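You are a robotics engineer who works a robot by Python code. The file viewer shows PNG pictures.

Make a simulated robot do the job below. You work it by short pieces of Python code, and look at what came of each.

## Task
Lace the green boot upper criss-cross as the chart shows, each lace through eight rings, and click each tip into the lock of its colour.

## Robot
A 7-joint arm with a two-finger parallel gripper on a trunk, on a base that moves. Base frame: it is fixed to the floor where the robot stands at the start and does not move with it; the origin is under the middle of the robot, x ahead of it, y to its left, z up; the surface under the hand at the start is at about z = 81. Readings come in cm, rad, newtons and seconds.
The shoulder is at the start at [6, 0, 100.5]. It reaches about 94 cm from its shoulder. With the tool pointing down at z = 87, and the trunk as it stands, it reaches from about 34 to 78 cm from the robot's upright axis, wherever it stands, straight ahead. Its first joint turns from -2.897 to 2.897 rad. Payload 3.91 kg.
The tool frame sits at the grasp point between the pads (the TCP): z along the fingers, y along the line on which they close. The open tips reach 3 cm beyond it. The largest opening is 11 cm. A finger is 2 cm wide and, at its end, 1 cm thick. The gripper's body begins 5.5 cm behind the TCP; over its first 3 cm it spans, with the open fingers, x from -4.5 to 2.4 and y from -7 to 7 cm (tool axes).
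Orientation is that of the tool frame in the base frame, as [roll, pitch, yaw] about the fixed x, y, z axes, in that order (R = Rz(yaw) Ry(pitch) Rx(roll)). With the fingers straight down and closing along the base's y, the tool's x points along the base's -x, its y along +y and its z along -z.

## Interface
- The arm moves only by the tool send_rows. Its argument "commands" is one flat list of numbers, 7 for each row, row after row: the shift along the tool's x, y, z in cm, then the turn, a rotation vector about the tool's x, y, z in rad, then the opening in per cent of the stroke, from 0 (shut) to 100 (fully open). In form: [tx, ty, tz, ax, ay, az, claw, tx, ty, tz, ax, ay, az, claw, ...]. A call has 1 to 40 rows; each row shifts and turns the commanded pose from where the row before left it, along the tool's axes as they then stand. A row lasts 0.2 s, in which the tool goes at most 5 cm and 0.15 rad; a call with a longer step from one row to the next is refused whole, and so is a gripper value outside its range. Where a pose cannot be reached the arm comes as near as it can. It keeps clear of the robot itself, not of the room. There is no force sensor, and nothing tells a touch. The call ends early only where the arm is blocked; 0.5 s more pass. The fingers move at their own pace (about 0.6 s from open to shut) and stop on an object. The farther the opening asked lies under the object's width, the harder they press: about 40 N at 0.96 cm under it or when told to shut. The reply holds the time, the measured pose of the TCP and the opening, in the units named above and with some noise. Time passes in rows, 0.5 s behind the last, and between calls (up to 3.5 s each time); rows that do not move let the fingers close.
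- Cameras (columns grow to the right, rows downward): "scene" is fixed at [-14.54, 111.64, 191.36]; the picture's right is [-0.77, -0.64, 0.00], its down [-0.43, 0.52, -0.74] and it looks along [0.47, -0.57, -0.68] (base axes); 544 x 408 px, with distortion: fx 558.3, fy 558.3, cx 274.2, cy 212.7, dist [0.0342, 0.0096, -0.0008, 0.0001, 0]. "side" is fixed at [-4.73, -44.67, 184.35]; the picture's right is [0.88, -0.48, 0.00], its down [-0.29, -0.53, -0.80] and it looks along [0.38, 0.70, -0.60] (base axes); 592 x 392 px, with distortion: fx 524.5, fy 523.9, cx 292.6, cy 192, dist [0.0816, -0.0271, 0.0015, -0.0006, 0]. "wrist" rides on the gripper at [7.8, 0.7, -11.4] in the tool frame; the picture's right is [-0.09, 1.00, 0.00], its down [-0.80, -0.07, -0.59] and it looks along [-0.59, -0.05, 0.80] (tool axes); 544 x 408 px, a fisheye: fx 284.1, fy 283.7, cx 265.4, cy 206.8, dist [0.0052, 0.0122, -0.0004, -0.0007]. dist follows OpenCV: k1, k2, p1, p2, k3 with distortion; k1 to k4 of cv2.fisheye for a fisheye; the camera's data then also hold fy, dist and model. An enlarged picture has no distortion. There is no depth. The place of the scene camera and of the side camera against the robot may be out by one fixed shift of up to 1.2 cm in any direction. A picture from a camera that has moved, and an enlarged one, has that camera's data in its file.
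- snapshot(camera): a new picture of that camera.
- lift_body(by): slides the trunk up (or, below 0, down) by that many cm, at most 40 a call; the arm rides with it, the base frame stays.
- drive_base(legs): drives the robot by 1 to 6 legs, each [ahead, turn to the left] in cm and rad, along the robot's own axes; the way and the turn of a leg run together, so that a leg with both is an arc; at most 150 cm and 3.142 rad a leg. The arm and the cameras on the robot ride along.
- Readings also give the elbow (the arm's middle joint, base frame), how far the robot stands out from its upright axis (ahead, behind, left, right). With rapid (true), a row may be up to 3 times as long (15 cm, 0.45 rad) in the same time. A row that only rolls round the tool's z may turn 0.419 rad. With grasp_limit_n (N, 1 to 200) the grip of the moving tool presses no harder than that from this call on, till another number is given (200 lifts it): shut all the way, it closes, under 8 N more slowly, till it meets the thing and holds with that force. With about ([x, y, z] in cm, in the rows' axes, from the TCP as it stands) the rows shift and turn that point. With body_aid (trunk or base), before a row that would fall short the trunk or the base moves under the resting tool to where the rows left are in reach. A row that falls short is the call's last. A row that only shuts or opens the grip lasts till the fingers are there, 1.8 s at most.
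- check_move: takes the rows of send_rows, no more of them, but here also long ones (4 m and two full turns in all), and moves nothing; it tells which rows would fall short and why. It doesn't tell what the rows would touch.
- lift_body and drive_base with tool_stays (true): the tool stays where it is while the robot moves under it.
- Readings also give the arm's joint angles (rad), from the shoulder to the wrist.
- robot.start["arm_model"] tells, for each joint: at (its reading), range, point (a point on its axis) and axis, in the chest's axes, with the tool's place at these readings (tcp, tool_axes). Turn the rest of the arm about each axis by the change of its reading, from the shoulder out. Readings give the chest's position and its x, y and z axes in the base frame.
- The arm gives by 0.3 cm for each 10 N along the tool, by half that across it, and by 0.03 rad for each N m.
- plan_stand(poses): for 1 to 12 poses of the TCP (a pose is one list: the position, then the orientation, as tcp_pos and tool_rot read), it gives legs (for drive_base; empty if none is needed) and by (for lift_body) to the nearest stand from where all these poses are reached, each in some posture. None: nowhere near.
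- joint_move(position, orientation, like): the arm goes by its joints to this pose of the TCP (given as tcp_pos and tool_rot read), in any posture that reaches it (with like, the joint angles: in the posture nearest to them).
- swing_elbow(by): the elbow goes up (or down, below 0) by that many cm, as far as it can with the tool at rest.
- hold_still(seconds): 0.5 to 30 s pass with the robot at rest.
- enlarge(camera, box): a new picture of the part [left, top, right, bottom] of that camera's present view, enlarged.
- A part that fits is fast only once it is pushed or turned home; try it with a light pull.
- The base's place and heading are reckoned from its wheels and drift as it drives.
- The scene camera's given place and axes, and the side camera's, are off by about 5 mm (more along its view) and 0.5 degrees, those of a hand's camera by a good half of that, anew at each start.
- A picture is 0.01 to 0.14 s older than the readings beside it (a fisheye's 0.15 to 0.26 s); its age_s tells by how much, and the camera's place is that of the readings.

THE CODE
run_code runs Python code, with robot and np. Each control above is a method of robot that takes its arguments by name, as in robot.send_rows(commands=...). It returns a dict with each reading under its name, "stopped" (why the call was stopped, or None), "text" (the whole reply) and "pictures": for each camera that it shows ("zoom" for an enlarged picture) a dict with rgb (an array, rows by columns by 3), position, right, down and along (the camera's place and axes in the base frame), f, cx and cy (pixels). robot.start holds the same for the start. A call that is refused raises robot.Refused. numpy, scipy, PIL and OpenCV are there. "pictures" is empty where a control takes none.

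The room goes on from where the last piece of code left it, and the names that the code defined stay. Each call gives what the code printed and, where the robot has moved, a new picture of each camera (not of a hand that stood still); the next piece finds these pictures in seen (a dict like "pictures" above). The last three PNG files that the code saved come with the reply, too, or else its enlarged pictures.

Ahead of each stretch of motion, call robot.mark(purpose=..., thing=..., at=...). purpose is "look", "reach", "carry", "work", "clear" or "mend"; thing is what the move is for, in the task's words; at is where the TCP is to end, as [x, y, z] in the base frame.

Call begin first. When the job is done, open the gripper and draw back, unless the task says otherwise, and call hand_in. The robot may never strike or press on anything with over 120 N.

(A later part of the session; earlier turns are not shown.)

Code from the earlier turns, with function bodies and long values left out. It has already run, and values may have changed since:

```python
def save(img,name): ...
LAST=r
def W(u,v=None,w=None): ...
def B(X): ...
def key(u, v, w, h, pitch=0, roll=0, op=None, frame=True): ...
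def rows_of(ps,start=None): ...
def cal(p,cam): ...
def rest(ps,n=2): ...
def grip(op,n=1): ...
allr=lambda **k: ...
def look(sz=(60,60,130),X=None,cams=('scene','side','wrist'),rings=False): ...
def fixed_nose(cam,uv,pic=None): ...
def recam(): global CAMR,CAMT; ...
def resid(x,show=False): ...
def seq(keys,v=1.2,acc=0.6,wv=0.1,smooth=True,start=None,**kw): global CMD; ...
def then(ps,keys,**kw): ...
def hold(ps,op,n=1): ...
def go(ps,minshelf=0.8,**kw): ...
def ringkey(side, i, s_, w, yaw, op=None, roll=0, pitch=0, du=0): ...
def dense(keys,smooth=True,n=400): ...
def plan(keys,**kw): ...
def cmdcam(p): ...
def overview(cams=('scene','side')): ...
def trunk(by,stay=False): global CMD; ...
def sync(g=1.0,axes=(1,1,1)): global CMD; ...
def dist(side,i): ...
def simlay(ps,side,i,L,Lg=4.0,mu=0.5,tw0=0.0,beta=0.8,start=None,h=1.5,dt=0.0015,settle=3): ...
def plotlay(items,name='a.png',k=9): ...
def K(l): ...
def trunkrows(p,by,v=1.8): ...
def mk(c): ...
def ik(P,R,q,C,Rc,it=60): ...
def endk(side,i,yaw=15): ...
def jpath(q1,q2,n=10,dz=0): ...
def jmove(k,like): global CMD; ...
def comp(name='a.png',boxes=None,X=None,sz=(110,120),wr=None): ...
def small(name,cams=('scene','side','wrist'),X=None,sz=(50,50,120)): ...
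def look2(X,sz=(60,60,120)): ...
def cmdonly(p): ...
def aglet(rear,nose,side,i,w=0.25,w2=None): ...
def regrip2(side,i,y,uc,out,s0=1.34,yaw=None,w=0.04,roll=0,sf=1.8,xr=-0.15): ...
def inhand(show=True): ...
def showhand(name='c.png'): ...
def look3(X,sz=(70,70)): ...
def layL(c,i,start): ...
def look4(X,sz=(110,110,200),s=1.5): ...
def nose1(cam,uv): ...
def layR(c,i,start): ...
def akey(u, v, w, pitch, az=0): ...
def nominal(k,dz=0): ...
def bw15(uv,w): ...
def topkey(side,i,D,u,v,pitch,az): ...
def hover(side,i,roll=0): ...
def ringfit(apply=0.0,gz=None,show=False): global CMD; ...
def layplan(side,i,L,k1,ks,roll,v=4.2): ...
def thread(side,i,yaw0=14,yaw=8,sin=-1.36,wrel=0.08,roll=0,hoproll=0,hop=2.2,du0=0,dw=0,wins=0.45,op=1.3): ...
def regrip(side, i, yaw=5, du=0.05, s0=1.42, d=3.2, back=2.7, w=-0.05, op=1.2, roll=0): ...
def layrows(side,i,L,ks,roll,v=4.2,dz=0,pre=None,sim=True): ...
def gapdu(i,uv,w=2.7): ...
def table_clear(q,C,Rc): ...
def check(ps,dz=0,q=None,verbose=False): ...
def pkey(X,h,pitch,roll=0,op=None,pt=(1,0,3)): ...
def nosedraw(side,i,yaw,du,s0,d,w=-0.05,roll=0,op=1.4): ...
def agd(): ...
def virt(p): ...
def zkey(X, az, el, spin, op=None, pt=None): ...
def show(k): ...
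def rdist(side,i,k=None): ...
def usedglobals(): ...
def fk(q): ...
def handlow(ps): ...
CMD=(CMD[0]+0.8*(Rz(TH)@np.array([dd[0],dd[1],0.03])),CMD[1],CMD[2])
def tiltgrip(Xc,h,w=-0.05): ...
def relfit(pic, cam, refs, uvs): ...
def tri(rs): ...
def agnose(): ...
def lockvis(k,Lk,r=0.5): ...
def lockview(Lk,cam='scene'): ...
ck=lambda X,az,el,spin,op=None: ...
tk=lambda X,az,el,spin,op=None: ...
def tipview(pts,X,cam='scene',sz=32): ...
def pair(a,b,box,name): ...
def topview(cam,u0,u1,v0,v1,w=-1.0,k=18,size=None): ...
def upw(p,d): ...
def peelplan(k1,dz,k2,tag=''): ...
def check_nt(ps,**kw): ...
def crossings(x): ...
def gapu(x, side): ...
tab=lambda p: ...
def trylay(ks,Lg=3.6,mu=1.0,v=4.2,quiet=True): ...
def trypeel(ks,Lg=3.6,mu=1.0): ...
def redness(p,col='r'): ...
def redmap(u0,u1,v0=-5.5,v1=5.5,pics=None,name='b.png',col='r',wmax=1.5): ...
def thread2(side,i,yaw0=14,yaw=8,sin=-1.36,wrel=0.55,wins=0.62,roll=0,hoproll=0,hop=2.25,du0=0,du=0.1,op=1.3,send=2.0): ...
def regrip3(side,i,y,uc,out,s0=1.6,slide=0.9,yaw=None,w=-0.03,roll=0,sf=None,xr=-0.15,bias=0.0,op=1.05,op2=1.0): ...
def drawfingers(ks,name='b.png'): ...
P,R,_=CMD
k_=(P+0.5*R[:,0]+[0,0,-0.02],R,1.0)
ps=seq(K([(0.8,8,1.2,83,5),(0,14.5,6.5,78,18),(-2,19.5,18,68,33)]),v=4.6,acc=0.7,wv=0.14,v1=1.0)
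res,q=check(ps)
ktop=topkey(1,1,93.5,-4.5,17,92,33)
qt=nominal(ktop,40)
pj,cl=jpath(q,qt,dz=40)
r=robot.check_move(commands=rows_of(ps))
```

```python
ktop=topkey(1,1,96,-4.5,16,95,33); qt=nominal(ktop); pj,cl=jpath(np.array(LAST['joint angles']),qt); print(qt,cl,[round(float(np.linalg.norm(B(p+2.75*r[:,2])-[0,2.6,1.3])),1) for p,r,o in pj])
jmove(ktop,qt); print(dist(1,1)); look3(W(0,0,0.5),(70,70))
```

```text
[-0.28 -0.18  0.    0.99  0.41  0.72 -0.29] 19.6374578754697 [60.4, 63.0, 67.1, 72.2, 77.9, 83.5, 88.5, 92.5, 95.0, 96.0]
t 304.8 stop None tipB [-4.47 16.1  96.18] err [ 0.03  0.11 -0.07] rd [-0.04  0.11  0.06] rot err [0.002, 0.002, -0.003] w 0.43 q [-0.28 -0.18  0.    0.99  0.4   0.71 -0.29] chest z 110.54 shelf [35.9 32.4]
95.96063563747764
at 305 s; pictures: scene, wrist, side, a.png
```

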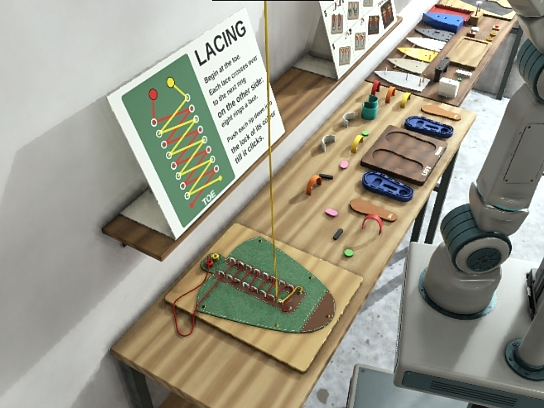

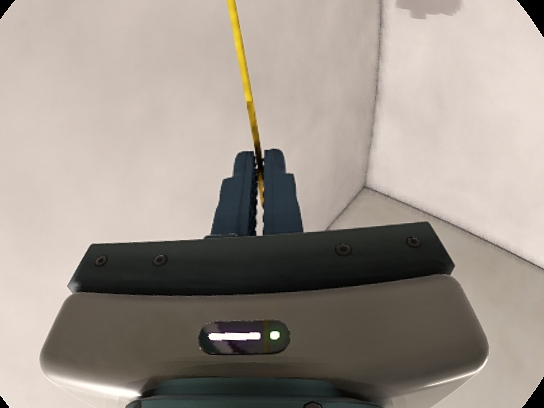

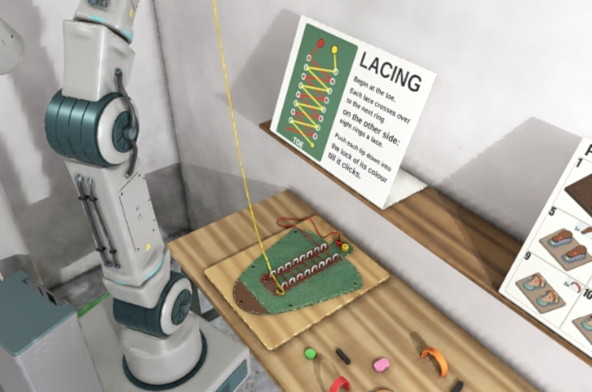

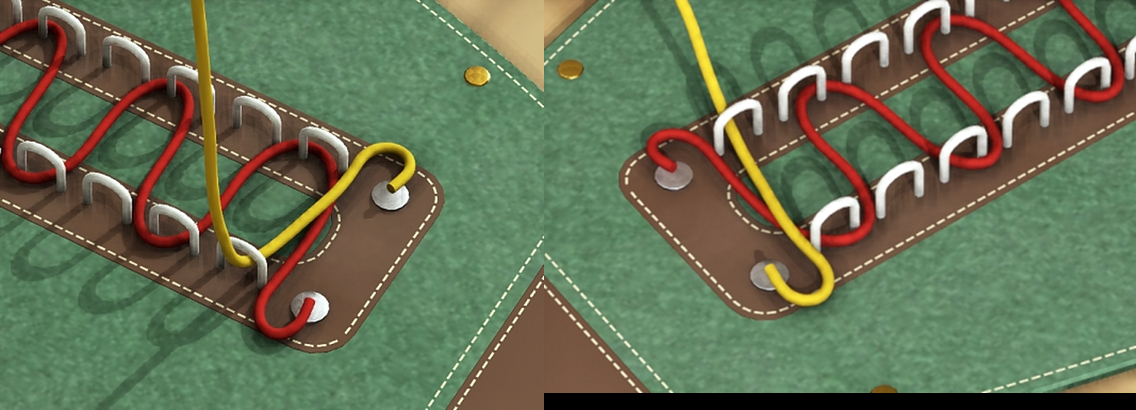

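```python
def simrep(ps,side,i,L,variants=((1.0,3.3),(1.0,3.9)),start=None):
    rs=[simlay(ps,side,i,L,mu=m_,Lg=Lg,start=start,dt=0.002) for m_,Lg in variants]
    for r in rs: print('   cross',crossings(r[0]),'tw %.2f'%(r[3]/6.283),'gap',gapu(r[0],-side),'ext u %.0f..%.0f v %.0f..%.0f'%(r[0][:,0].min(),r[0][:,0].max(),r[0][:,1].min(),r[0][:,1].max()))
    return rs
c1=[akey(-10,17,84,82,38),akey(-10,27,70,66,48),akey(-2,31,56,55,45),akey(8,31,42,50,42),key(14,29,28,25,48),key(15,22,16,-12,36),key(7,16,8,-45,20),key(0.2,9.5,4.5,-72,4),hover(-1,2)]
c2=[akey(-9,14,86,85,35),akey(-12,23,73,68,45),akey(-5,30,59,55,47),akey(6,31,45,50,42),key(13,31,30,25,48),key(17,25,17,-5,38),key(9,17,8,-42,20),key(0.2,10,4.5,-72,4),hover(-1,2)]
outs=[]
for c in (c1,c2):
    ps=seq(c,v=4.4,acc=0.8,wv=0.14); res,q=check(ps); print(res[:,1].round(1).min(),res[:,4].round(2).tolist()); outs+=simrep(ps,1,1,97.5)
plotlay(outs,k=7)
```

```text
rows 38 ikerr 0.00 shelf 0.0 wall 11.7 dq 0.24 lim 0.37 q6min 0.11 q end [-0.52  0.71 -0.57  2.19  0.87  0.48  0.85]
0.0 [1.0, 1.07, 1.17, 1.11, 1.06, 1.07, 1.03, 1.01, 0.97, 0.93, 0.9, 0.89, 0.87, 0.83, 0.81, 0.8, 0.78, 0.76, 0.75, 0.73, 0.75, 0.76, 0.78, 0.81, 0.84, 0.85, 0.84, 0.8, 0.76, 0.72, 0.64, 0.56, 0.49, 0.44, 0.4, 0.38, 0.38, 0.37]
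   cross 0 tw 0.17 gap [1.52 2.6  2.22] ext u -15..17 v -0..34
   cross 0 tw 0.17 gap [1.43 2.6  2.33] ext u -15..16 v -0..34
rows 38 ikerr 0.00 shelf 0.0 wall 10.6 dq 0.33 lim 0.37 q6min 0.18 q end [-0.38  0.66 -0.4   2.19  0.66  0.4   1.03]
0.0 [1.01, 1.08, 1.15, 1.08, 1.03, 1.02, 1.02, 0.99, 0.95, 0.92, 0.91, 0.91, 0.87, 0.84, 0.83, 0.82, 0.79, 0.77, 0.76, 0.78, 0.83, 0.86, 0.89, 0.92, 0.93, 0.91, 0.89, 0.85, 0.81, 0.74, 0.66, 0.57, 0.5, 0.44, 0.4, 0.38, 0.38, 0.37]
   cross 0 tw 0.17 gap [1.49 2.6  2.23] ext u -17..15 v -0..31
   cross 0 tw 0.16 gap [1.39 2.6  2.34] ext u -17..15 v -0..32
at 305 s; pictures: a.png
```

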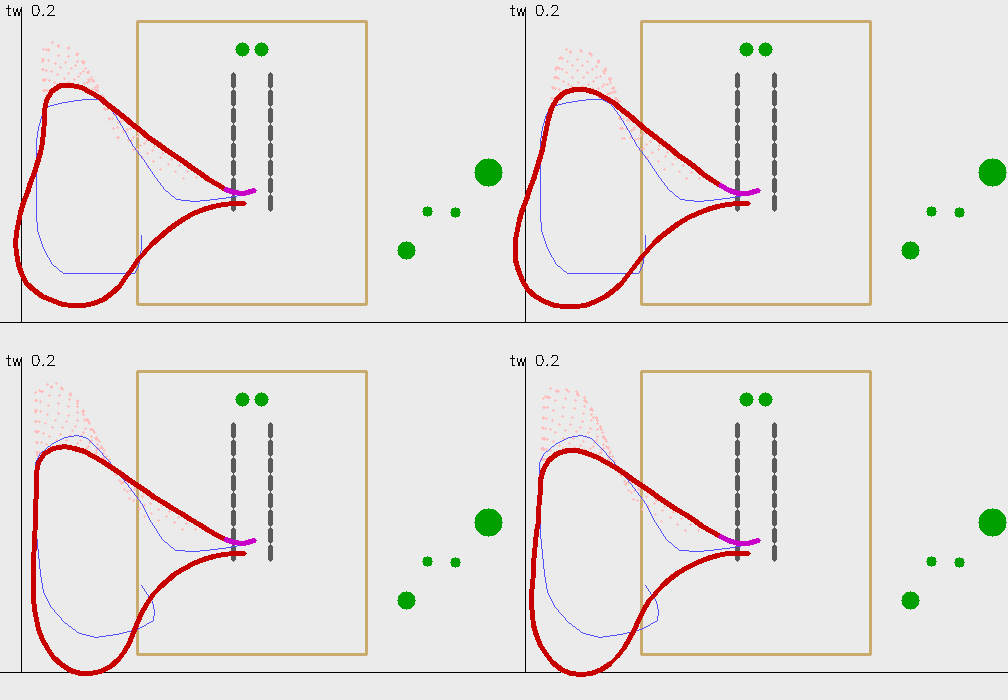

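```python
DZ=-20; pt=[upw(CMD,DZ*t) for t in np.linspace(0,1,15)]+[upw(CMD,DZ)]*2
c1=[akey(-8,22,66,72,42),akey(-5,27.5,54,60,45),akey(3,28,41,52,42),key(10,28,27,25,50),key(14,25,14,2,42),key(7,17,7.5,-40,22),key(-0.3,10,4.5,-72,4),hover(-1,2)]
c2=[akey(-5,23,66,72,42),akey(0,27.5,54,60,45),akey(6,28,41,52,42),key(11,28,27,25,50),key(14,24,14,2,42),key(6,18,7.5,-40,22),key(-0.5,11,4.5,-72,4),hover(-1,2)]
outs=[]
for c in (c1,c2):
    ps=seq(c,v=4.4,acc=0.8,wv=0.14,start=pt[-1]); res,q=check(ps,dz=DZ); print(res[:,1].round(1).tolist()); outs+=simrep(pt+ps,1,1,97.5)
plotlay(outs,k=7)
```

```text
rows 34 ikerr 0.00 shelf 1.6 wall 14.5 dq 0.33 lim 0.48 q6min 0.58 q end [-0.21  0.2  -0.19  2.08  0.05  0.87  1.58]
[30.0, 30.4, 30.7, 30.7, 30.0, 28.5, 26.5, 24.0, 21.3, 18.1, 14.7, 11.5, 9.2, 6.9, 4.9, 2.9, 1.6, 4.7, 5.7, 6.7, 6.7, 6.4, 6.5, 7.1, 7.6, 8.0, 8.6, 9.2, 9.0, 8.7, 8.4, 8.0, 7.8, 7.7]
   cross 1 tw -0.84 gap [1.44 2.6  2.21] ext u -17..12 v -0..29
   cross 1 tw -0.84 gap [1.3  2.6  2.32] ext u -20..11 v -0..28
rows 33 ikerr 0.00 shelf 1.1 wall 14.8 dq 0.27 lim 0.48 q6min 0.59 q end [-0.24  0.2  -0.22  2.08  0.06  0.87  1.57]
[29.7, 29.5, 29.1, 28.4, 27.3, 25.7, 23.0, 19.8, 16.8, 13.6, 10.6, 8.2, 6.1, 4.2, 2.5, 1.1, 4.2, 5.6, 6.7, 6.6, 6.6, 6.9, 7.5, 8.2, 8.9, 9.3, 9.5, 9.2, 8.8, 8.5, 8.1, 7.8, 7.7]
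   cross 1 tw -0.85 gap [1.3  2.6  2.25] ext u -14..15 v -0..34
   cross 1 tw -0.85 gap [1.26 2.6  2.36] ext u -14..14 v -0..35
at 305 s; pictures: a.png
```

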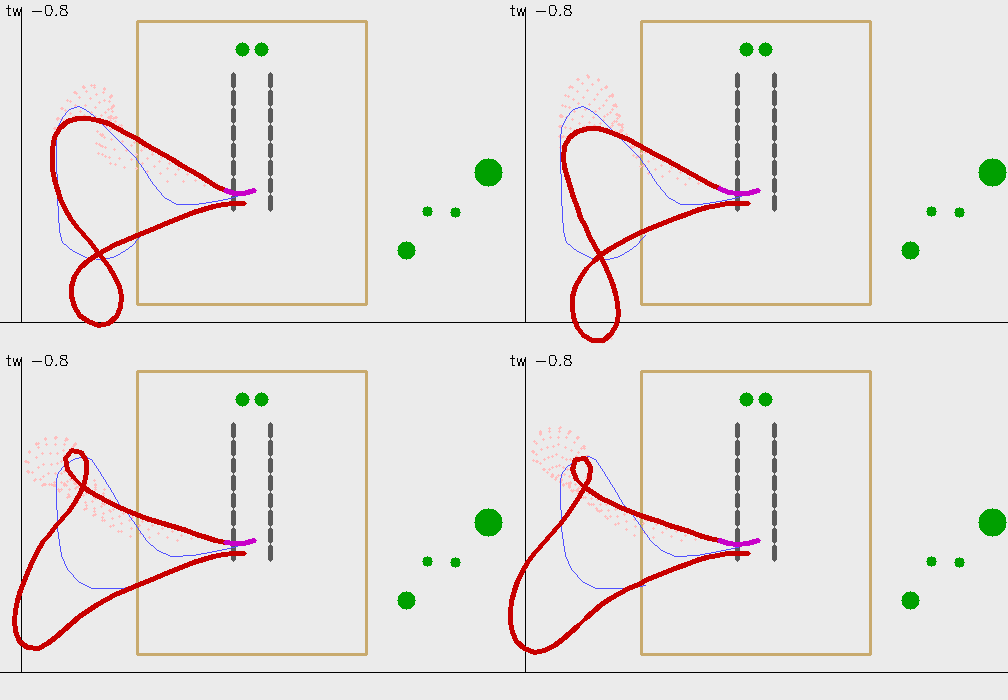

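```python
def twopart(c1,c2,side,i,L,DZ,variants=((1.0,3.3),(1.0,3.9))):
    pa=seq(c1,v=4.4,acc=0.8,wv=0.14,v1=1.0); res,q=check(pa); pt=[upw(pa[-1],DZ*t) for t in np.r_[0,0,np.linspace(0,1,15),1,1]]
    pb=seq(c2,v=4.4,acc=0.8,wv=0.14,start=pt[-1]); res,q=check(pb,dz=DZ,q=q); print(res[:,1].round(1).tolist())
    return pa,pb,simrep(pa+pt+pb,side,i,L,variants)
A=twopart([akey(-8.5,15,86,85,35),akey(-9,22,75,70,43),akey(-1,27,65,60,43),akey(8,28,58,55,41)],[key(11,28.5,26,27,52),key(15,23,13,0,42),key(7.5,16,7,-40,22),key(-0.5,10,4.5,-72,4),hover(-1,2)],1,1,97.5,-20)
Bb=twopart([akey(-8,12,87,85,33),akey(-10,20,77,70,42),akey(-3,27,66,60,44),akey(7,28.5,58,55,42)],[key(11,29,26,27,52),key(16,23,13,0,42),key(8,15.5,7,-40,22),key(-0.5,10,4.5,-72,4),hover(-1,2)],1,1,97.5,-20)
plotlay(A[2]+Bb[2],k=7)
```

```text
rows 15 ikerr 0.00 shelf 13.3 wall 17.8 dq 0.11 lim 1.00 q6min 0.63 q end [-0.28  0.05  0.14  1.5   0.06  0.63 -0.08]
rows 24 ikerr 0.00 shelf 1.3 wall 13.5 dq 0.28 lim 0.48 q6min 0.49 q end [-0.26  0.2  -0.24  2.08  0.06  0.87  1.57]
[6.9, 6.3, 5.4, 4.3, 2.8, 1.3, 3.1, 4.7, 5.6, 6.0, 5.9, 6.3, 6.9, 7.4, 7.3, 7.9, 8.7, 9.3, 9.2, 8.8, 8.5, 8.1, 7.8, 7.7]
   cross 1 tw -0.85 gap [1.28 2.6  2.25] ext u -14..17 v -0..32
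   cross 0 tw 0.11 gap [1.15 2.6  2.33] ext u -14..20 v -0..29
rows 16 ikerr 0.00 shelf 14.1 wall 18.6 dq 0.11 lim 1.00 q6min 0.63 q end [-0.28  0.04  0.16  1.51  0.06  0.63 -0.08]
rows 24 ikerr 0.00 shelf 1.0 wall 12.6 dq 0.28 lim 0.48 q6min 0.50 q end [-0.24  0.2  -0.23  2.08  0.06  0.87  1.57]
[7.7, 7.0, 6.0, 4.6, 2.9, 1.0, 2.8, 3.8, 4.8, 5.5, 5.6, 6.0, 6.7, 6.8, 6.8, 7.5, 8.5, 9.2, 9.2, 8.8, 8.5, 8.1, 7.8, 7.7]
   cross 1 tw -0.85 gap [1.27 2.6  2.26] ext u -15..15 v -0..33
   cross 0 tw 0.10 gap [1.16 2.6  2.33] ext u -15..19 v -0..29
at 305 s; pictures: a.png
```

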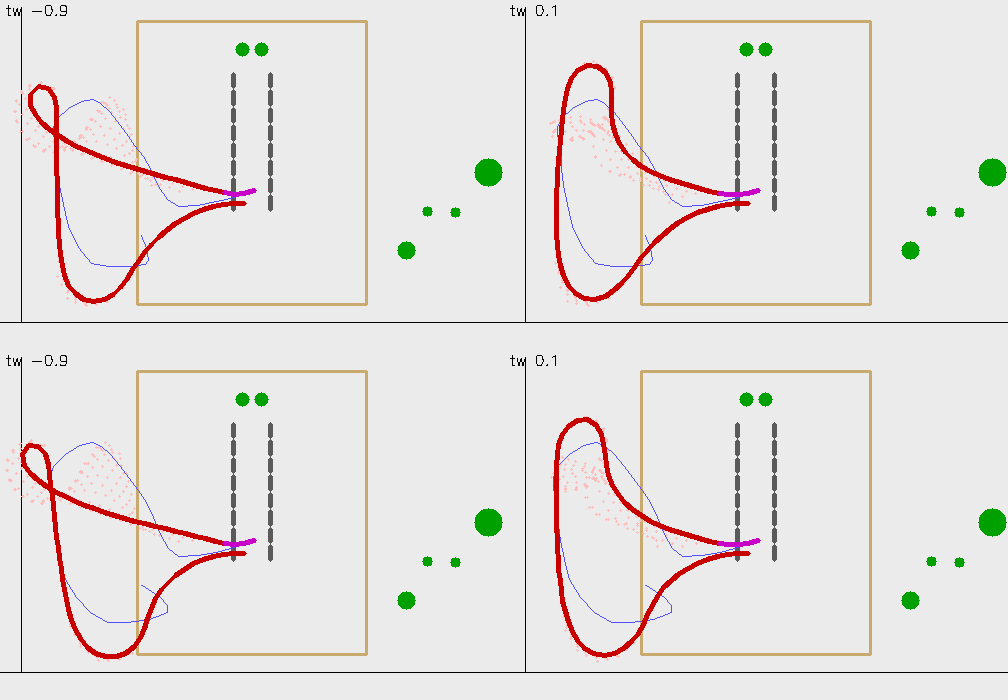

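```python
A=twopart([akey(-8.5,15,86,85,35),akey(-9,23,75,70,43),akey(-1,28.5,65,60,44),akey(8,26.5,58,55,40)],[key(8.5,23,26,24,50),key(10,20,14,-2,40),key(4.5,15.5,7,-42,21),key(-0.5,9.5,4.3,-72,4),hover(-1,2)],1,1,97.5,-20,((1,3.2),(1,3.9)))
Bb=twopart([akey(-8.5,15,86,85,35),akey(-9,23,75,70,43),akey(-1,29,65,60,44),akey(8,25,58,55,39)],[key(8,20.5,26,24,50),key(8,18,14,-2,40),key(3,15,7,-42,21),key(-0.5,9.5,4.3,-72,4),hover(-1,2)],1,1,97.5,-20,((1,3.2),(1,3.9)))
plotlay(A[2]+Bb[2],k=7)
```

```text
rows 15 ikerr 0.00 shelf 13.5 wall 18.0 dq 0.11 lim 1.01 q6min 0.63 q end [-0.29  0.02  0.11  1.53  0.06  0.63 -0.08]
rows 23 ikerr 0.00 shelf 4.7 wall 17.4 dq 0.30 lim 0.48 q6min 0.52 q end [-0.08  0.19 -0.05  2.08  0.01  0.87  1.62]
[7.3, 7.1, 6.7, 6.1, 5.4, 4.7, 5.5, 7.6, 8.2, 7.6, 7.5, 7.8, 8.3, 8.8, 9.4, 9.6, 9.7, 9.3, 8.9, 8.5, 8.0, 7.7, 7.6]
   cross 1 tw -0.85 gap [1.34 2.6  2.22] ext u -14..17 v -0..30
   cross 0 tw 0.09 gap [0.99 2.6  2.31] ext u -13..17 v -0..29
rows 16 ikerr 0.00 shelf 13.7 wall 18.2 dq 0.11 lim 1.00 q6min 0.62 q end [-0.29 -0.    0.1   1.56  0.06  0.62 -0.07]
rows 23 ikerr 0.00 shelf 5.6 wall 18.2 dq 0.29 lim 0.48 q6min 0.49 q end [ 0.01  0.19  0.05  2.08 -0.01  0.87  1.64]
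[7.5, 7.3, 6.9, 6.5, 6.0, 5.6, 6.7, 8.8, 9.6, 9.3, 9.1, 9.2, 9.4, 9.7, 10.0, 10.4, 10.0, 9.4, 8.9, 8.4, 8.0, 7.7, 7.6]
   cross 1 tw -0.85 gap [0.99 2.6  2.15] ext u -13..18 v -0..28
   cross 0 tw 0.11 gap [0.89 2.6  2.32] ext u -13..16 v -0..29
at 305 s; pictures: a.png
```

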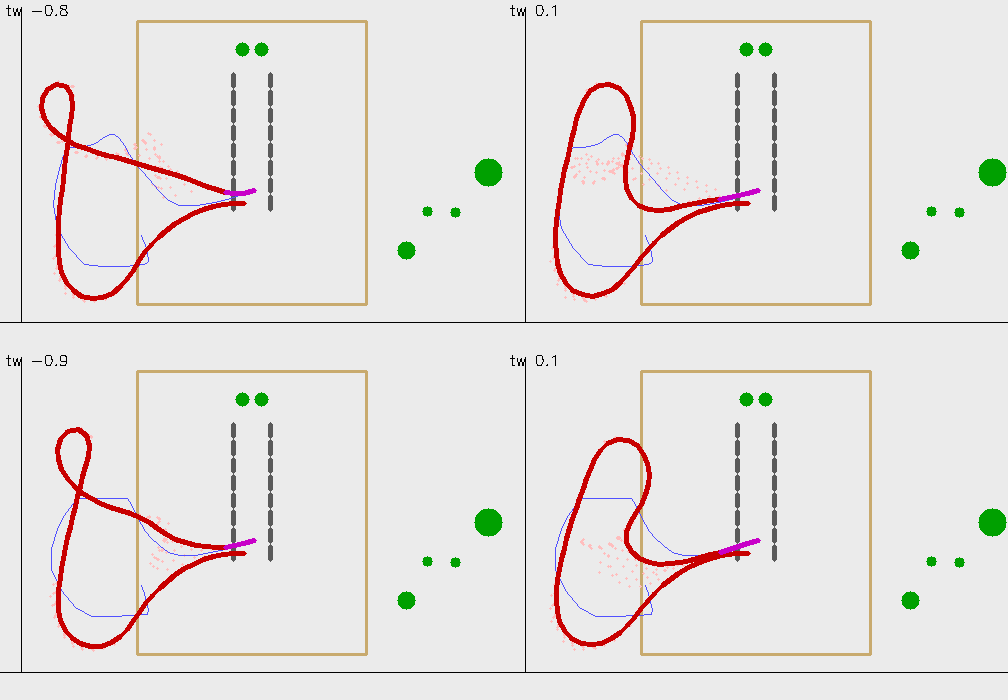

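```python
A=twopart([akey(-10.5,25,92,90,42)],[akey(-3,28,58,60,45),akey(7,28.5,43,52,42),key(11,28.5,28,26,52),key(14.5,22,14,-5,40),key(7,15.5,7,-42,21),key(-0.3,9.5,4.3,-72,4),hover(-1,2)],1,1,97.5,-20,((1,3.2),(1,3.9)))
Bb=twopart([akey(-12,22,92.5,90,40)],[akey(-5,28,59,60,45),akey(6,29.5,44,52,42),key(10,28,28,26,52),key(13,21,14,-5,40),key(6,15,7,-42,21),key(-0.3,9.5,4.3,-72,4),hover(-1,2)],1,1,97.5,-20,((1,3.2),(1,3.9)))
plotlay(A[2]+Bb[2],k=7)
```

```text
rows 6 ikerr 0.00 shelf 35.9 wall 32.5 dq 0.06 lim 0.97 q6min 0.72 q end [-0.46 -0.16 -0.02  1.07  0.65  0.78 -0.5 ]
rows 32 ikerr 0.00 shelf 1.5 wall 13.3 dq 0.27 lim 0.48 q6min 0.56 q end [-0.34  0.2  -0.34  2.08  0.09  0.87  1.54]
[30.8, 30.1, 29.0, 27.4, 25.3, 22.8, 19.6, 16.1, 12.7, 9.7, 7.7, 6.1, 4.6, 3.1, 1.5, 2.0, 4.8, 5.3, 4.7, 4.9, 5.8, 6.9, 7.2, 7.4, 8.2, 9.0, 9.1, 8.8, 8.5, 8.1, 7.9, 7.7]
   cross 1 tw -0.85 gap [1.31 2.6  2.23] ext u -13..14 v -0..35
   cross 1 tw -0.85 gap [1.28 2.6  2.36] ext u -13..14 v -0..36
rows 6 ikerr 0.00 shelf 36.0 wall 32.7 dq 0.05 lim 0.97 q6min 0.72 q end [-0.45 -0.23 -0.03  1.1   0.62  0.8  -0.47]
rows 32 ikerr 0.00 shelf 2.6 wall 14.7 dq 0.30 lim 0.48 q6min 0.55 q end [-0.32  0.2  -0.32  2.08  0.08  0.87  1.55]
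[32.7, 32.0, 30.8, 29.1, 26.6, 23.8, 20.5, 16.9, 13.4, 10.3, 8.4, 6.9, 5.6, 4.3, 2.9, 2.6, 4.9, 6.1, 5.2, 5.4, 6.2, 7.2, 8.1, 8.2, 8.7, 9.2, 9.2, 8.8, 8.5, 8.1, 7.9, 7.7]
   cross 1 tw -0.85 gap [1.33 2.6  2.24] ext u -15..14 v -0..33
   cross 0 tw 0.17 gap [1.42 2.6  2.33] ext u -16..16 v -0..34
at 305 s; pictures: a.png
```

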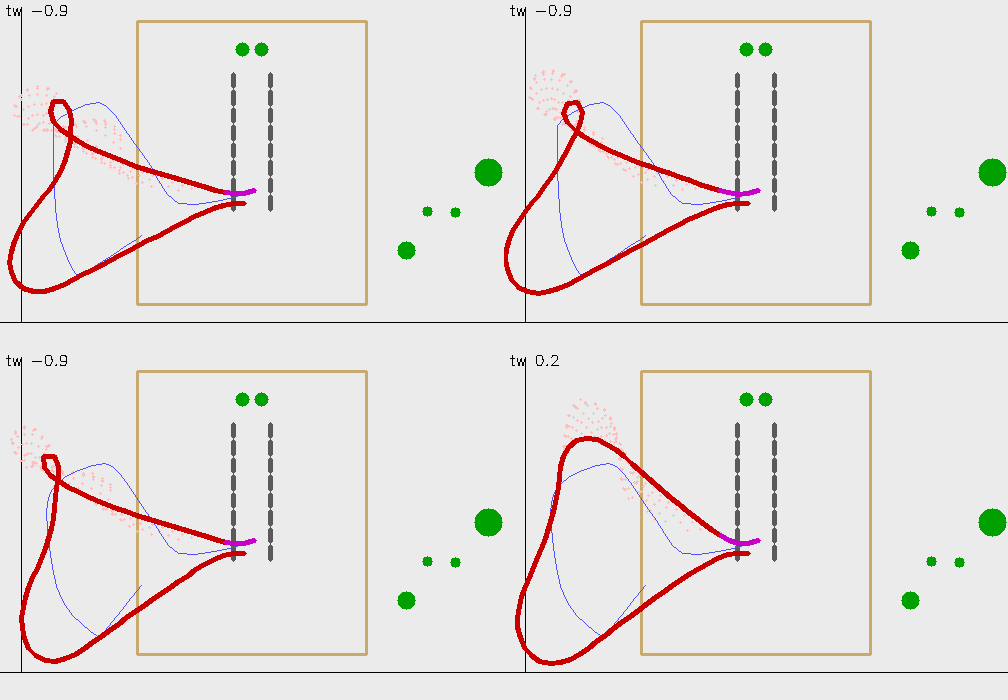

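```python
A=twopart([akey(-12,16,94.5,90,34)],[akey(-6,23,62,62,41),akey(4,29,49,55,43),akey(9,29,38,50,40),key(9,23.5,25,22,50),key(11,19.5,13,-8,38),key(5.5,14.5,7,-44,20),key(-0.3,9.3,4.3,-72,4),hover(-1,2)],1,1,97.5,-20,((1,3.2),(1,3.9)))
Bb=twopart([akey(-10.5,18.5,94.5,90,36)],[akey(-5,24,63,62,41),akey(4,29.5,50,55,43),akey(9.5,30,39,50,40),key(9.5,24.5,26,22,51),key(12,20,13,-8,38),key(6,14.5,7,-44,20),key(-0.3,9.3,4.3,-72,4),hover(-1,2)],1,1,97.5,-20,((1,3.2),(1,3.9)))
plotlay(A[2]+Bb[2],k=7)
```

```text
rows 5 ikerr 0.00 shelf 36.4 wall 33.0 dq 0.04 lim 0.97 q6min 0.73 q end [-0.36 -0.29 -0.03  1.06  0.51  0.87 -0.36]
rows 33 ikerr 0.00 shelf 4.7 wall 15.7 dq 0.34 lim 0.48 q6min 0.53 q end [-0.23  0.2  -0.21  2.08  0.05  0.87  1.58]
[34.8, 34.1, 32.8, 31.0, 28.3, 25.5, 22.4, 19.0, 15.6, 12.2, 8.9, 6.0, 5.3, 5.1, 5.0, 4.7, 4.7, 6.0, 7.5, 6.5, 6.2, 6.5, 7.1, 7.8, 8.1, 8.5, 9.0, 9.1, 8.8, 8.5, 8.1, 7.8, 7.7]
   cross 0 tw 0.16 gap [1.38 2.6  2.2 ] ext u -19..16 v -0..30
   cross 0 tw 0.16 gap [1.33 2.6  2.34] ext u -19..16 v -0..29
rows 5 ikerr 0.00 shelf 36.2 wall 32.7 dq 0.04 lim 0.96 q6min 0.73 q end [-0.38 -0.22 -0.03  1.02  0.53  0.86 -0.37]
rows 33 ikerr 0.00 shelf 4.0 wall 14.9 dq 0.35 lim 0.48 q6min 0.54 q end [-0.31  0.2  -0.3   2.08  0.08  0.87  1.55]
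[33.1, 32.4, 31.3, 29.7, 27.4, 24.7, 21.6, 18.4, 15.0, 11.6, 8.2, 5.3, 4.9, 4.9, 4.9, 4.5, 4.0, 5.3, 6.9, 5.8, 5.6, 6.1, 6.8, 7.6, 7.7, 8.2, 8.9, 9.1, 8.8, 8.5, 8.1, 7.9, 7.7]
   cross 0 tw 0.16 gap [1.46 2.6  2.22] ext u -15..17 v -0..32
   cross 0 tw 0.16 gap [1.37 2.6  2.34] ext u -16..17 v -0..31
at 305 s; pictures: a.png
```

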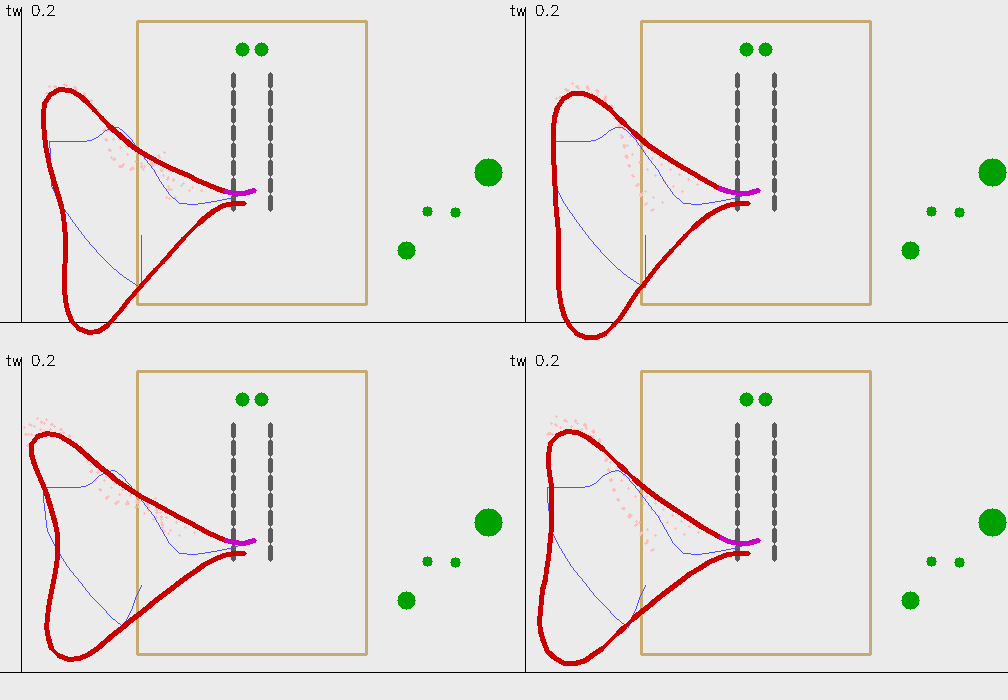

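```python
c1=[akey(-10.3,18,94.5,90,36)]; c2=[akey(-5,23.3,63,62,41),akey(4,28.7,50,55,43),akey(9.5,29,39,50,40),key(9.5,23.7,26,22,51),key(11.8,19.5,13,-8,38),key(6,14.5,7,-44,20),key(-0.5,9.3,4.3,-72,4),hover(-1,2)]
robot.mark(purpose='carry',thing='yellow lace tip to the right ring 2, laying the slack on the left',at=[float(x) for x in c2[-1][0]])
go(seq(c1,v=4.4,acc=0.8,v1=1.0)); trunk(-20); sync(1.0,(0,0,1))
go(rest(seq(c2,v=4.4,acc=0.8,wv=0.14),2),minshelf=2.5)
look4(W(1.5,1.0,1.5),(80,80,170)); ringfit(apply=0.8)
```

```text
rows 5 ikerr 0.00 shelf 36.2 wall 32.7 dq 0.04 lim 0.97 q6min 0.73 q end [-0.36 -0.23 -0.02  1.02  0.51  0.85 -0.36]
t 307.0 stop None tipB [-10.24  17.91  94.49] err [ 0.05 -0.09 -0.  ] rd [-0.15  0.01  0.04] rot err [0.003, 0.002, 0.001] w 0.43 q [-0.36 -0.23 -0.01  1.02  0.5   0.85 -0.35] chest z 110.53 shelf [39.7 36.5]
t 310.1 stop None tipB [-10.32  17.99  74.42] err [-0.03 -0.    0.03] rd [-0.07 -0.13  0.22] rot err [0.004, 0.001, -0.001] w 0.43 q [-0.36 -0.23 -0.01  1.01  0.49  0.85 -0.35] chest z 90.42 shelf [33.6 36.4]
rows 35 ikerr 0.00 shelf 4.1 wall 15.0 dq 0.34 lim 0.48 q6min 0.54 q end [-0.26  0.19 -0.24  2.08  0.06  0.87  1.57]
t 318.0 stop None tipB [1.06 1.07 2.64] err [-0.27 -0.08  0.04] rd [-0.14 -0.05 -0.03] rot err [-0.003, -0.004, -0.002] w 0.4 q [-0.25  0.19 -0.23  2.09  0.05  0.87  1.58] chest z 90.45 shelf [ 7.9 18.4]
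hand offset [-0.06 -0.11 -0.02] score 0.71 n 89 readings [-0.21 -0.06  0.01]
at 318 s; pictures: scene, wrist, side, a.png, c.png
```

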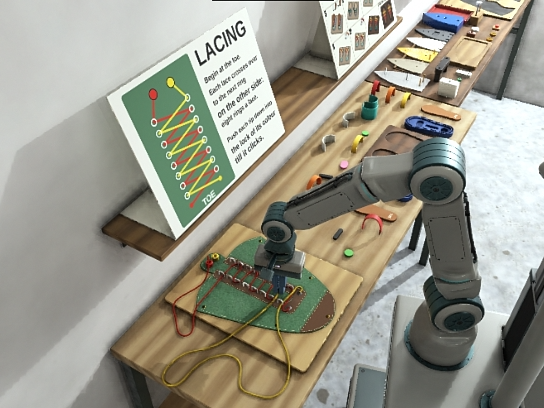

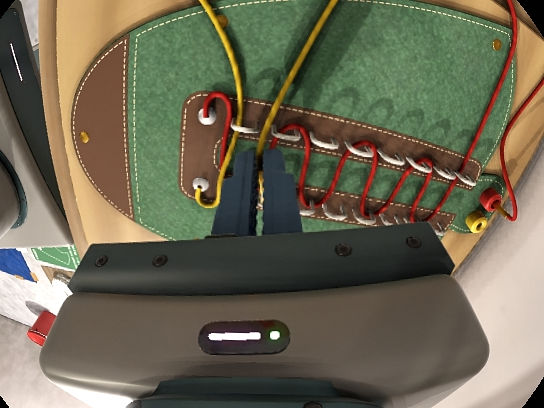

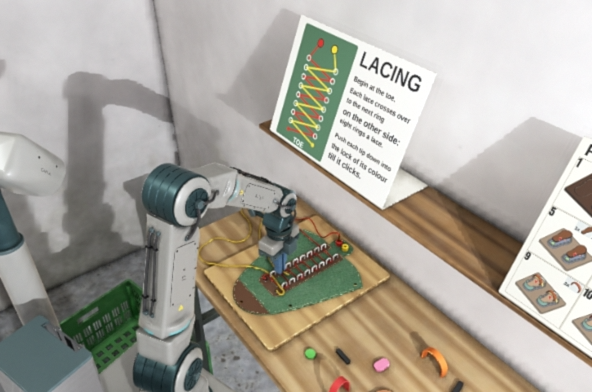

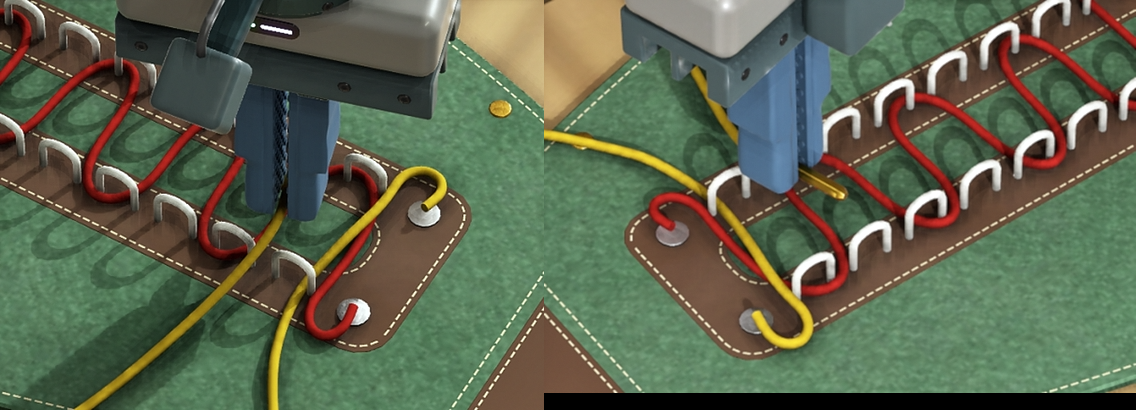

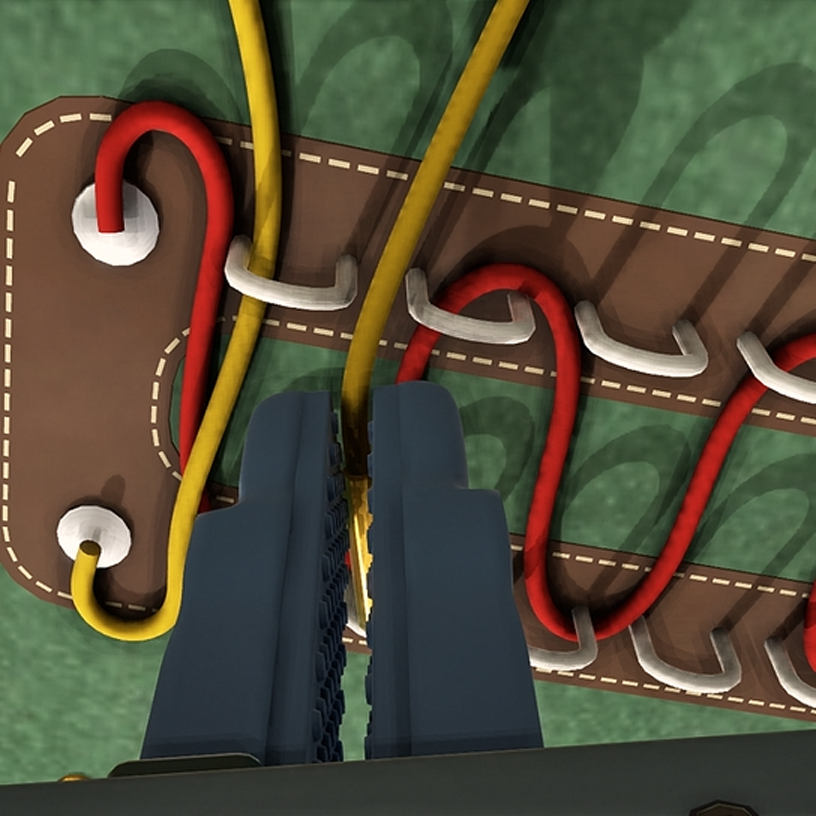

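```python
d=ringfit(apply=0.0,show=True); du0=gapdu(2,(372,305)); nose1('side',(843,195))
```

```text
hand offset [-0.01 -0.03 -0.02] score 0.71 n 91 readings [-0.16  0.02  0.01]
lace at [1.04 3.14 2.7 ] du0 -0.08
tool [-2.78  0.    2.86] boot [ 2.04 -1.6   2.73]
at 318 s; pictures: b.png
```

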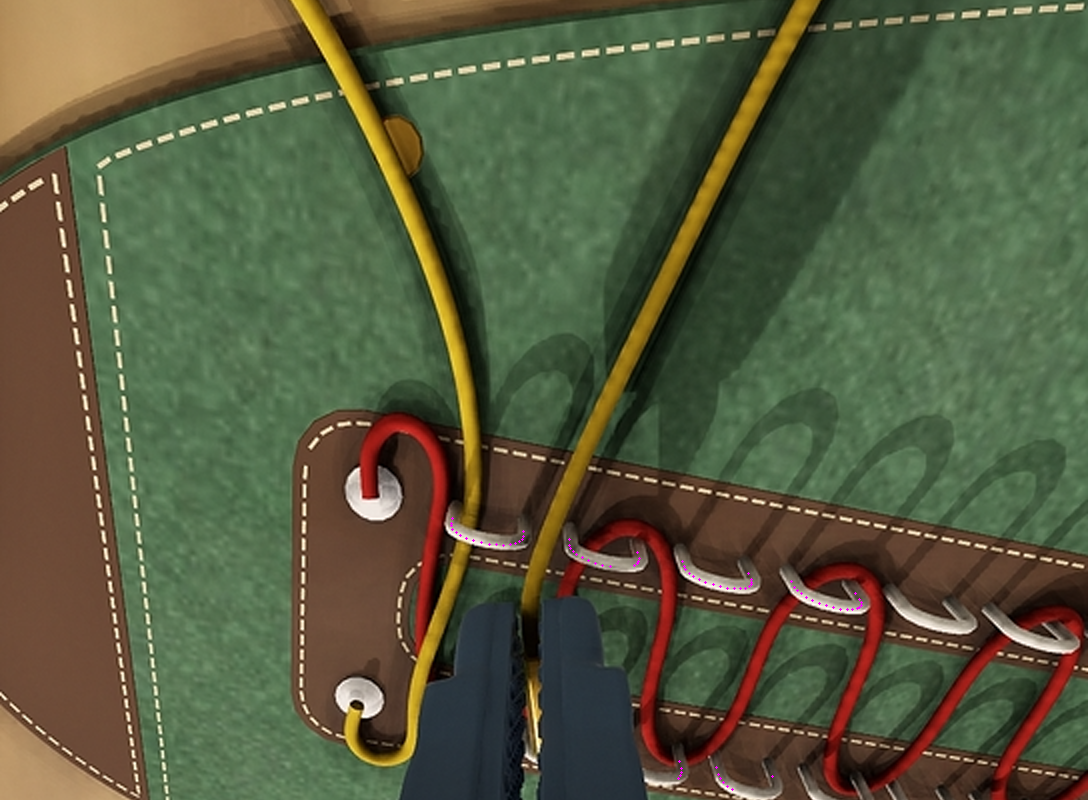

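```python
ps=thread2(-1,2,yaw0=14,yaw=7,sin=-1.35,wrel=0.56,wins=0.64,du=0.13,du0=du0)
robot.mark(purpose='work',thing='yellow lace tip through the right ring 2',at=[float(x) for x in ringkey(-1,2,-1.35,0.56,7,du=0.13)[0]])
go(ps,minshelf=1.5)
look4(W(2.5,-2.2,0.5),(70,70,160),s=2)
```

```text
rows 16 ikerr 0.00 shelf 6.9 wall 17.4 dq 0.03 lim 0.47 q6min 0.82 q end [-0.17  0.2  -0.31  2.09  0.08  0.86  1.61]
t 321.5 stop None tipB [ 2.67 -4.42  2.15] err [-0.1   0.16 -0.  ] rd [-0.09  0.    0.11] rot err [0.001, 0.003, -0.0] w 1.3 q [-0.16  0.2  -0.3   2.09  0.08  0.86  1.61] chest z 90.45 shelf [ 7.  17.5]
at 322 s; pictures: scene, wrist, side, a.png, c.png
```

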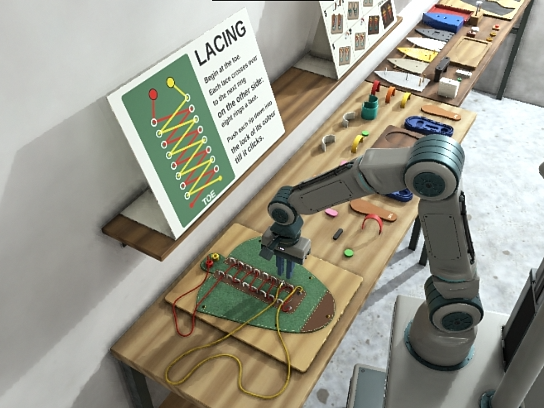

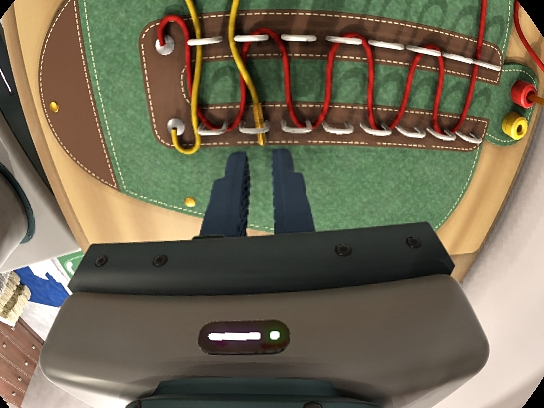

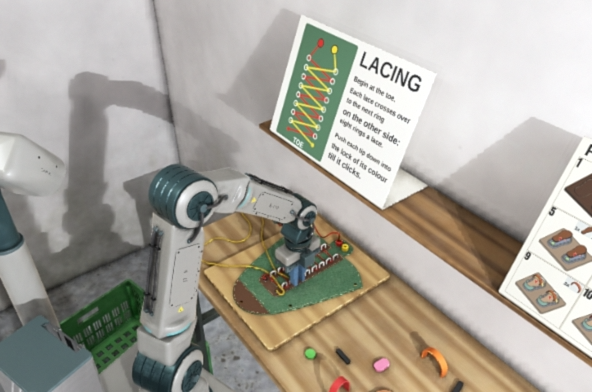

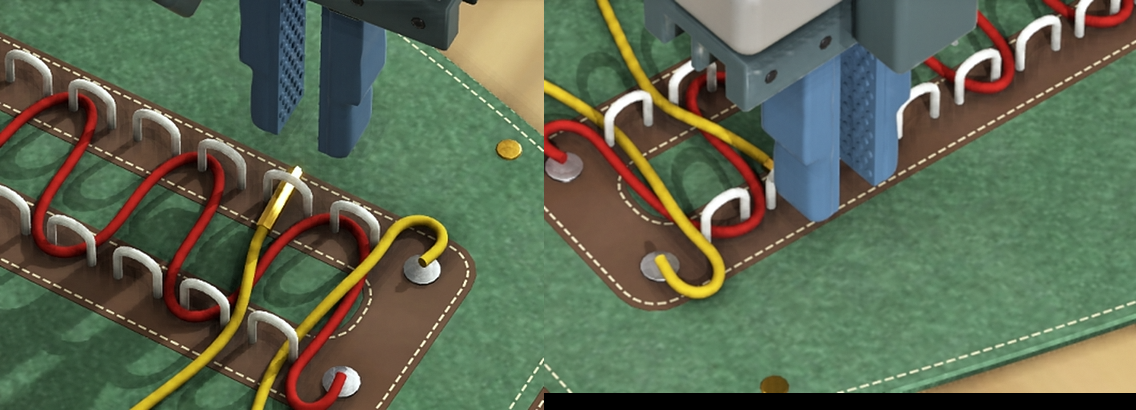

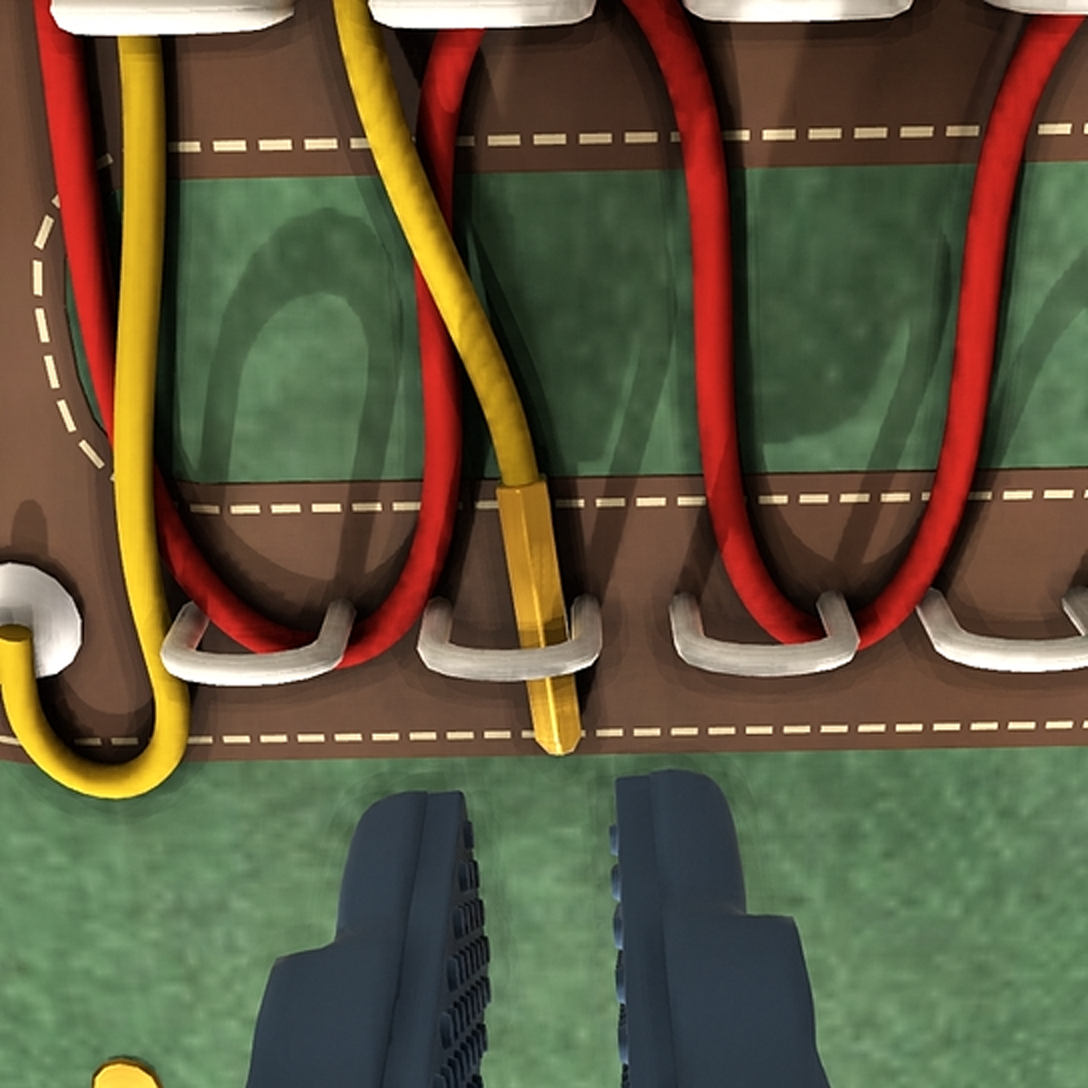

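```python
ringfit(apply=0.8); y,uc,out=aglet((522,484),(559,752),-1,2)
ps=regrip3(-1,2,y,uc,out,s0=1.42,slide=0,sf=1.85,xr=-0.15,op=1.1,yaw=min(y,5))
j=[n for n,p in enumerate(ps) if p[2]==0][0]; drawfingers([ps[j-1],ps[-4]])
```

```text
hand offset [ 0.08  0.11 -0.04] score 0.87 n 200 readings [-0.09  0.08  0.05]
rear [ 2.67 -1.28  0.25] nose [ 2.96 -4.04  0.25] len 2.78 yaw 6.0 du 0.31 out 1.44
at 322 s; pictures: b.png
```

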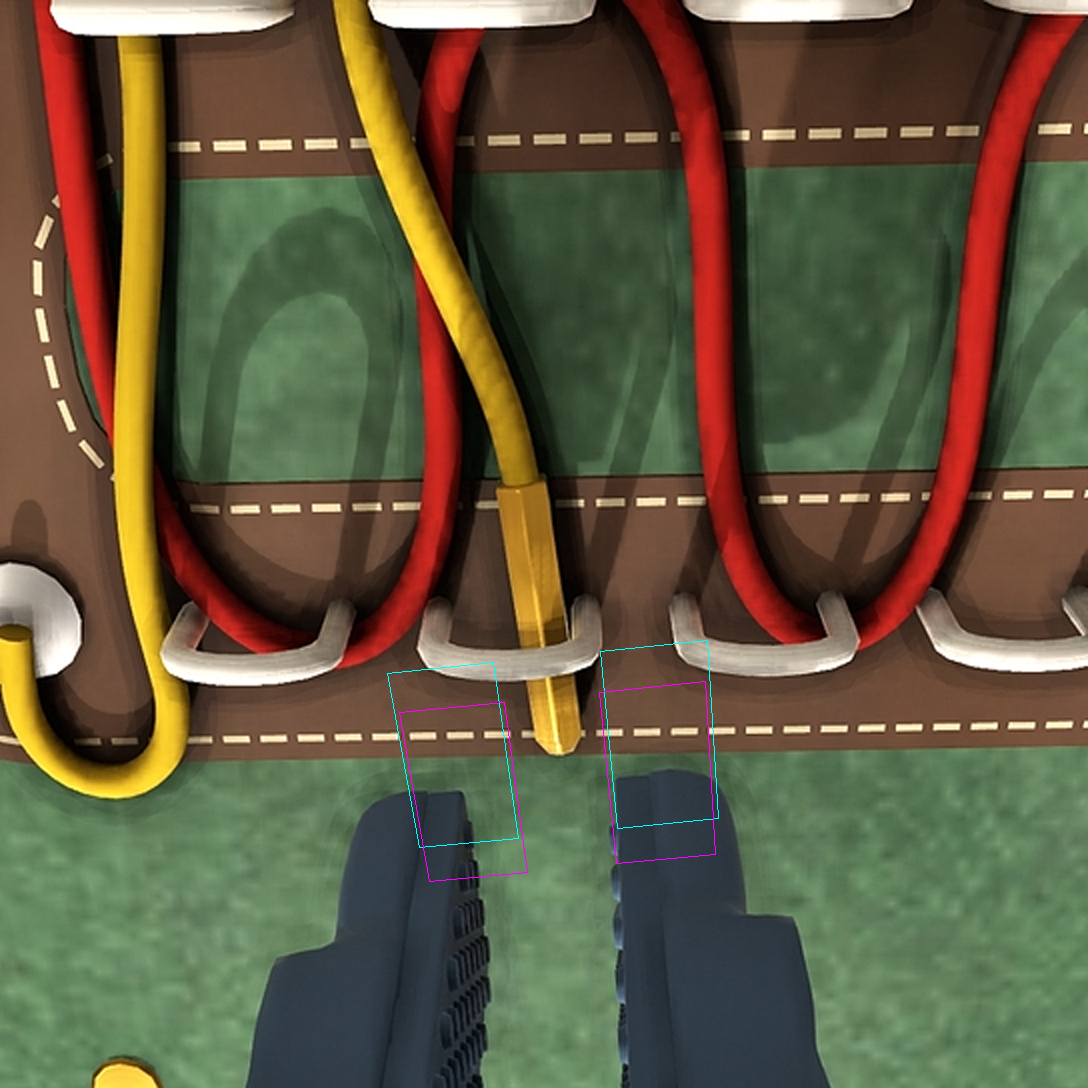

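```python
robot.mark(purpose='work',thing='yellow lace tip: draw it out of the right ring 2',at=[float(x) for x in ps[-1][0]])
go(ps,minshelf=1.5); showhand()
```

```text
rows 19 ikerr 0.00 shelf 7.1 wall 16.9 dq 0.03 lim 0.45 q6min 0.80 q end [-0.16  0.24 -0.3   2.11  0.1   0.8   1.58]
t 327.0 stop None tipB [ 3.05 -4.33  0.19] err [0.07 0.1  0.22] rd [ 0.12 -0.09  0.15] rot err [0.001, 0.001, 0.001] w 0.43 q [-0.15  0.24 -0.3   2.11  0.1   0.8   1.58] chest z 90.45 shelf [ 7.8 17.1]
at 327 s; pictures: scene, wrist, side, c.png
```

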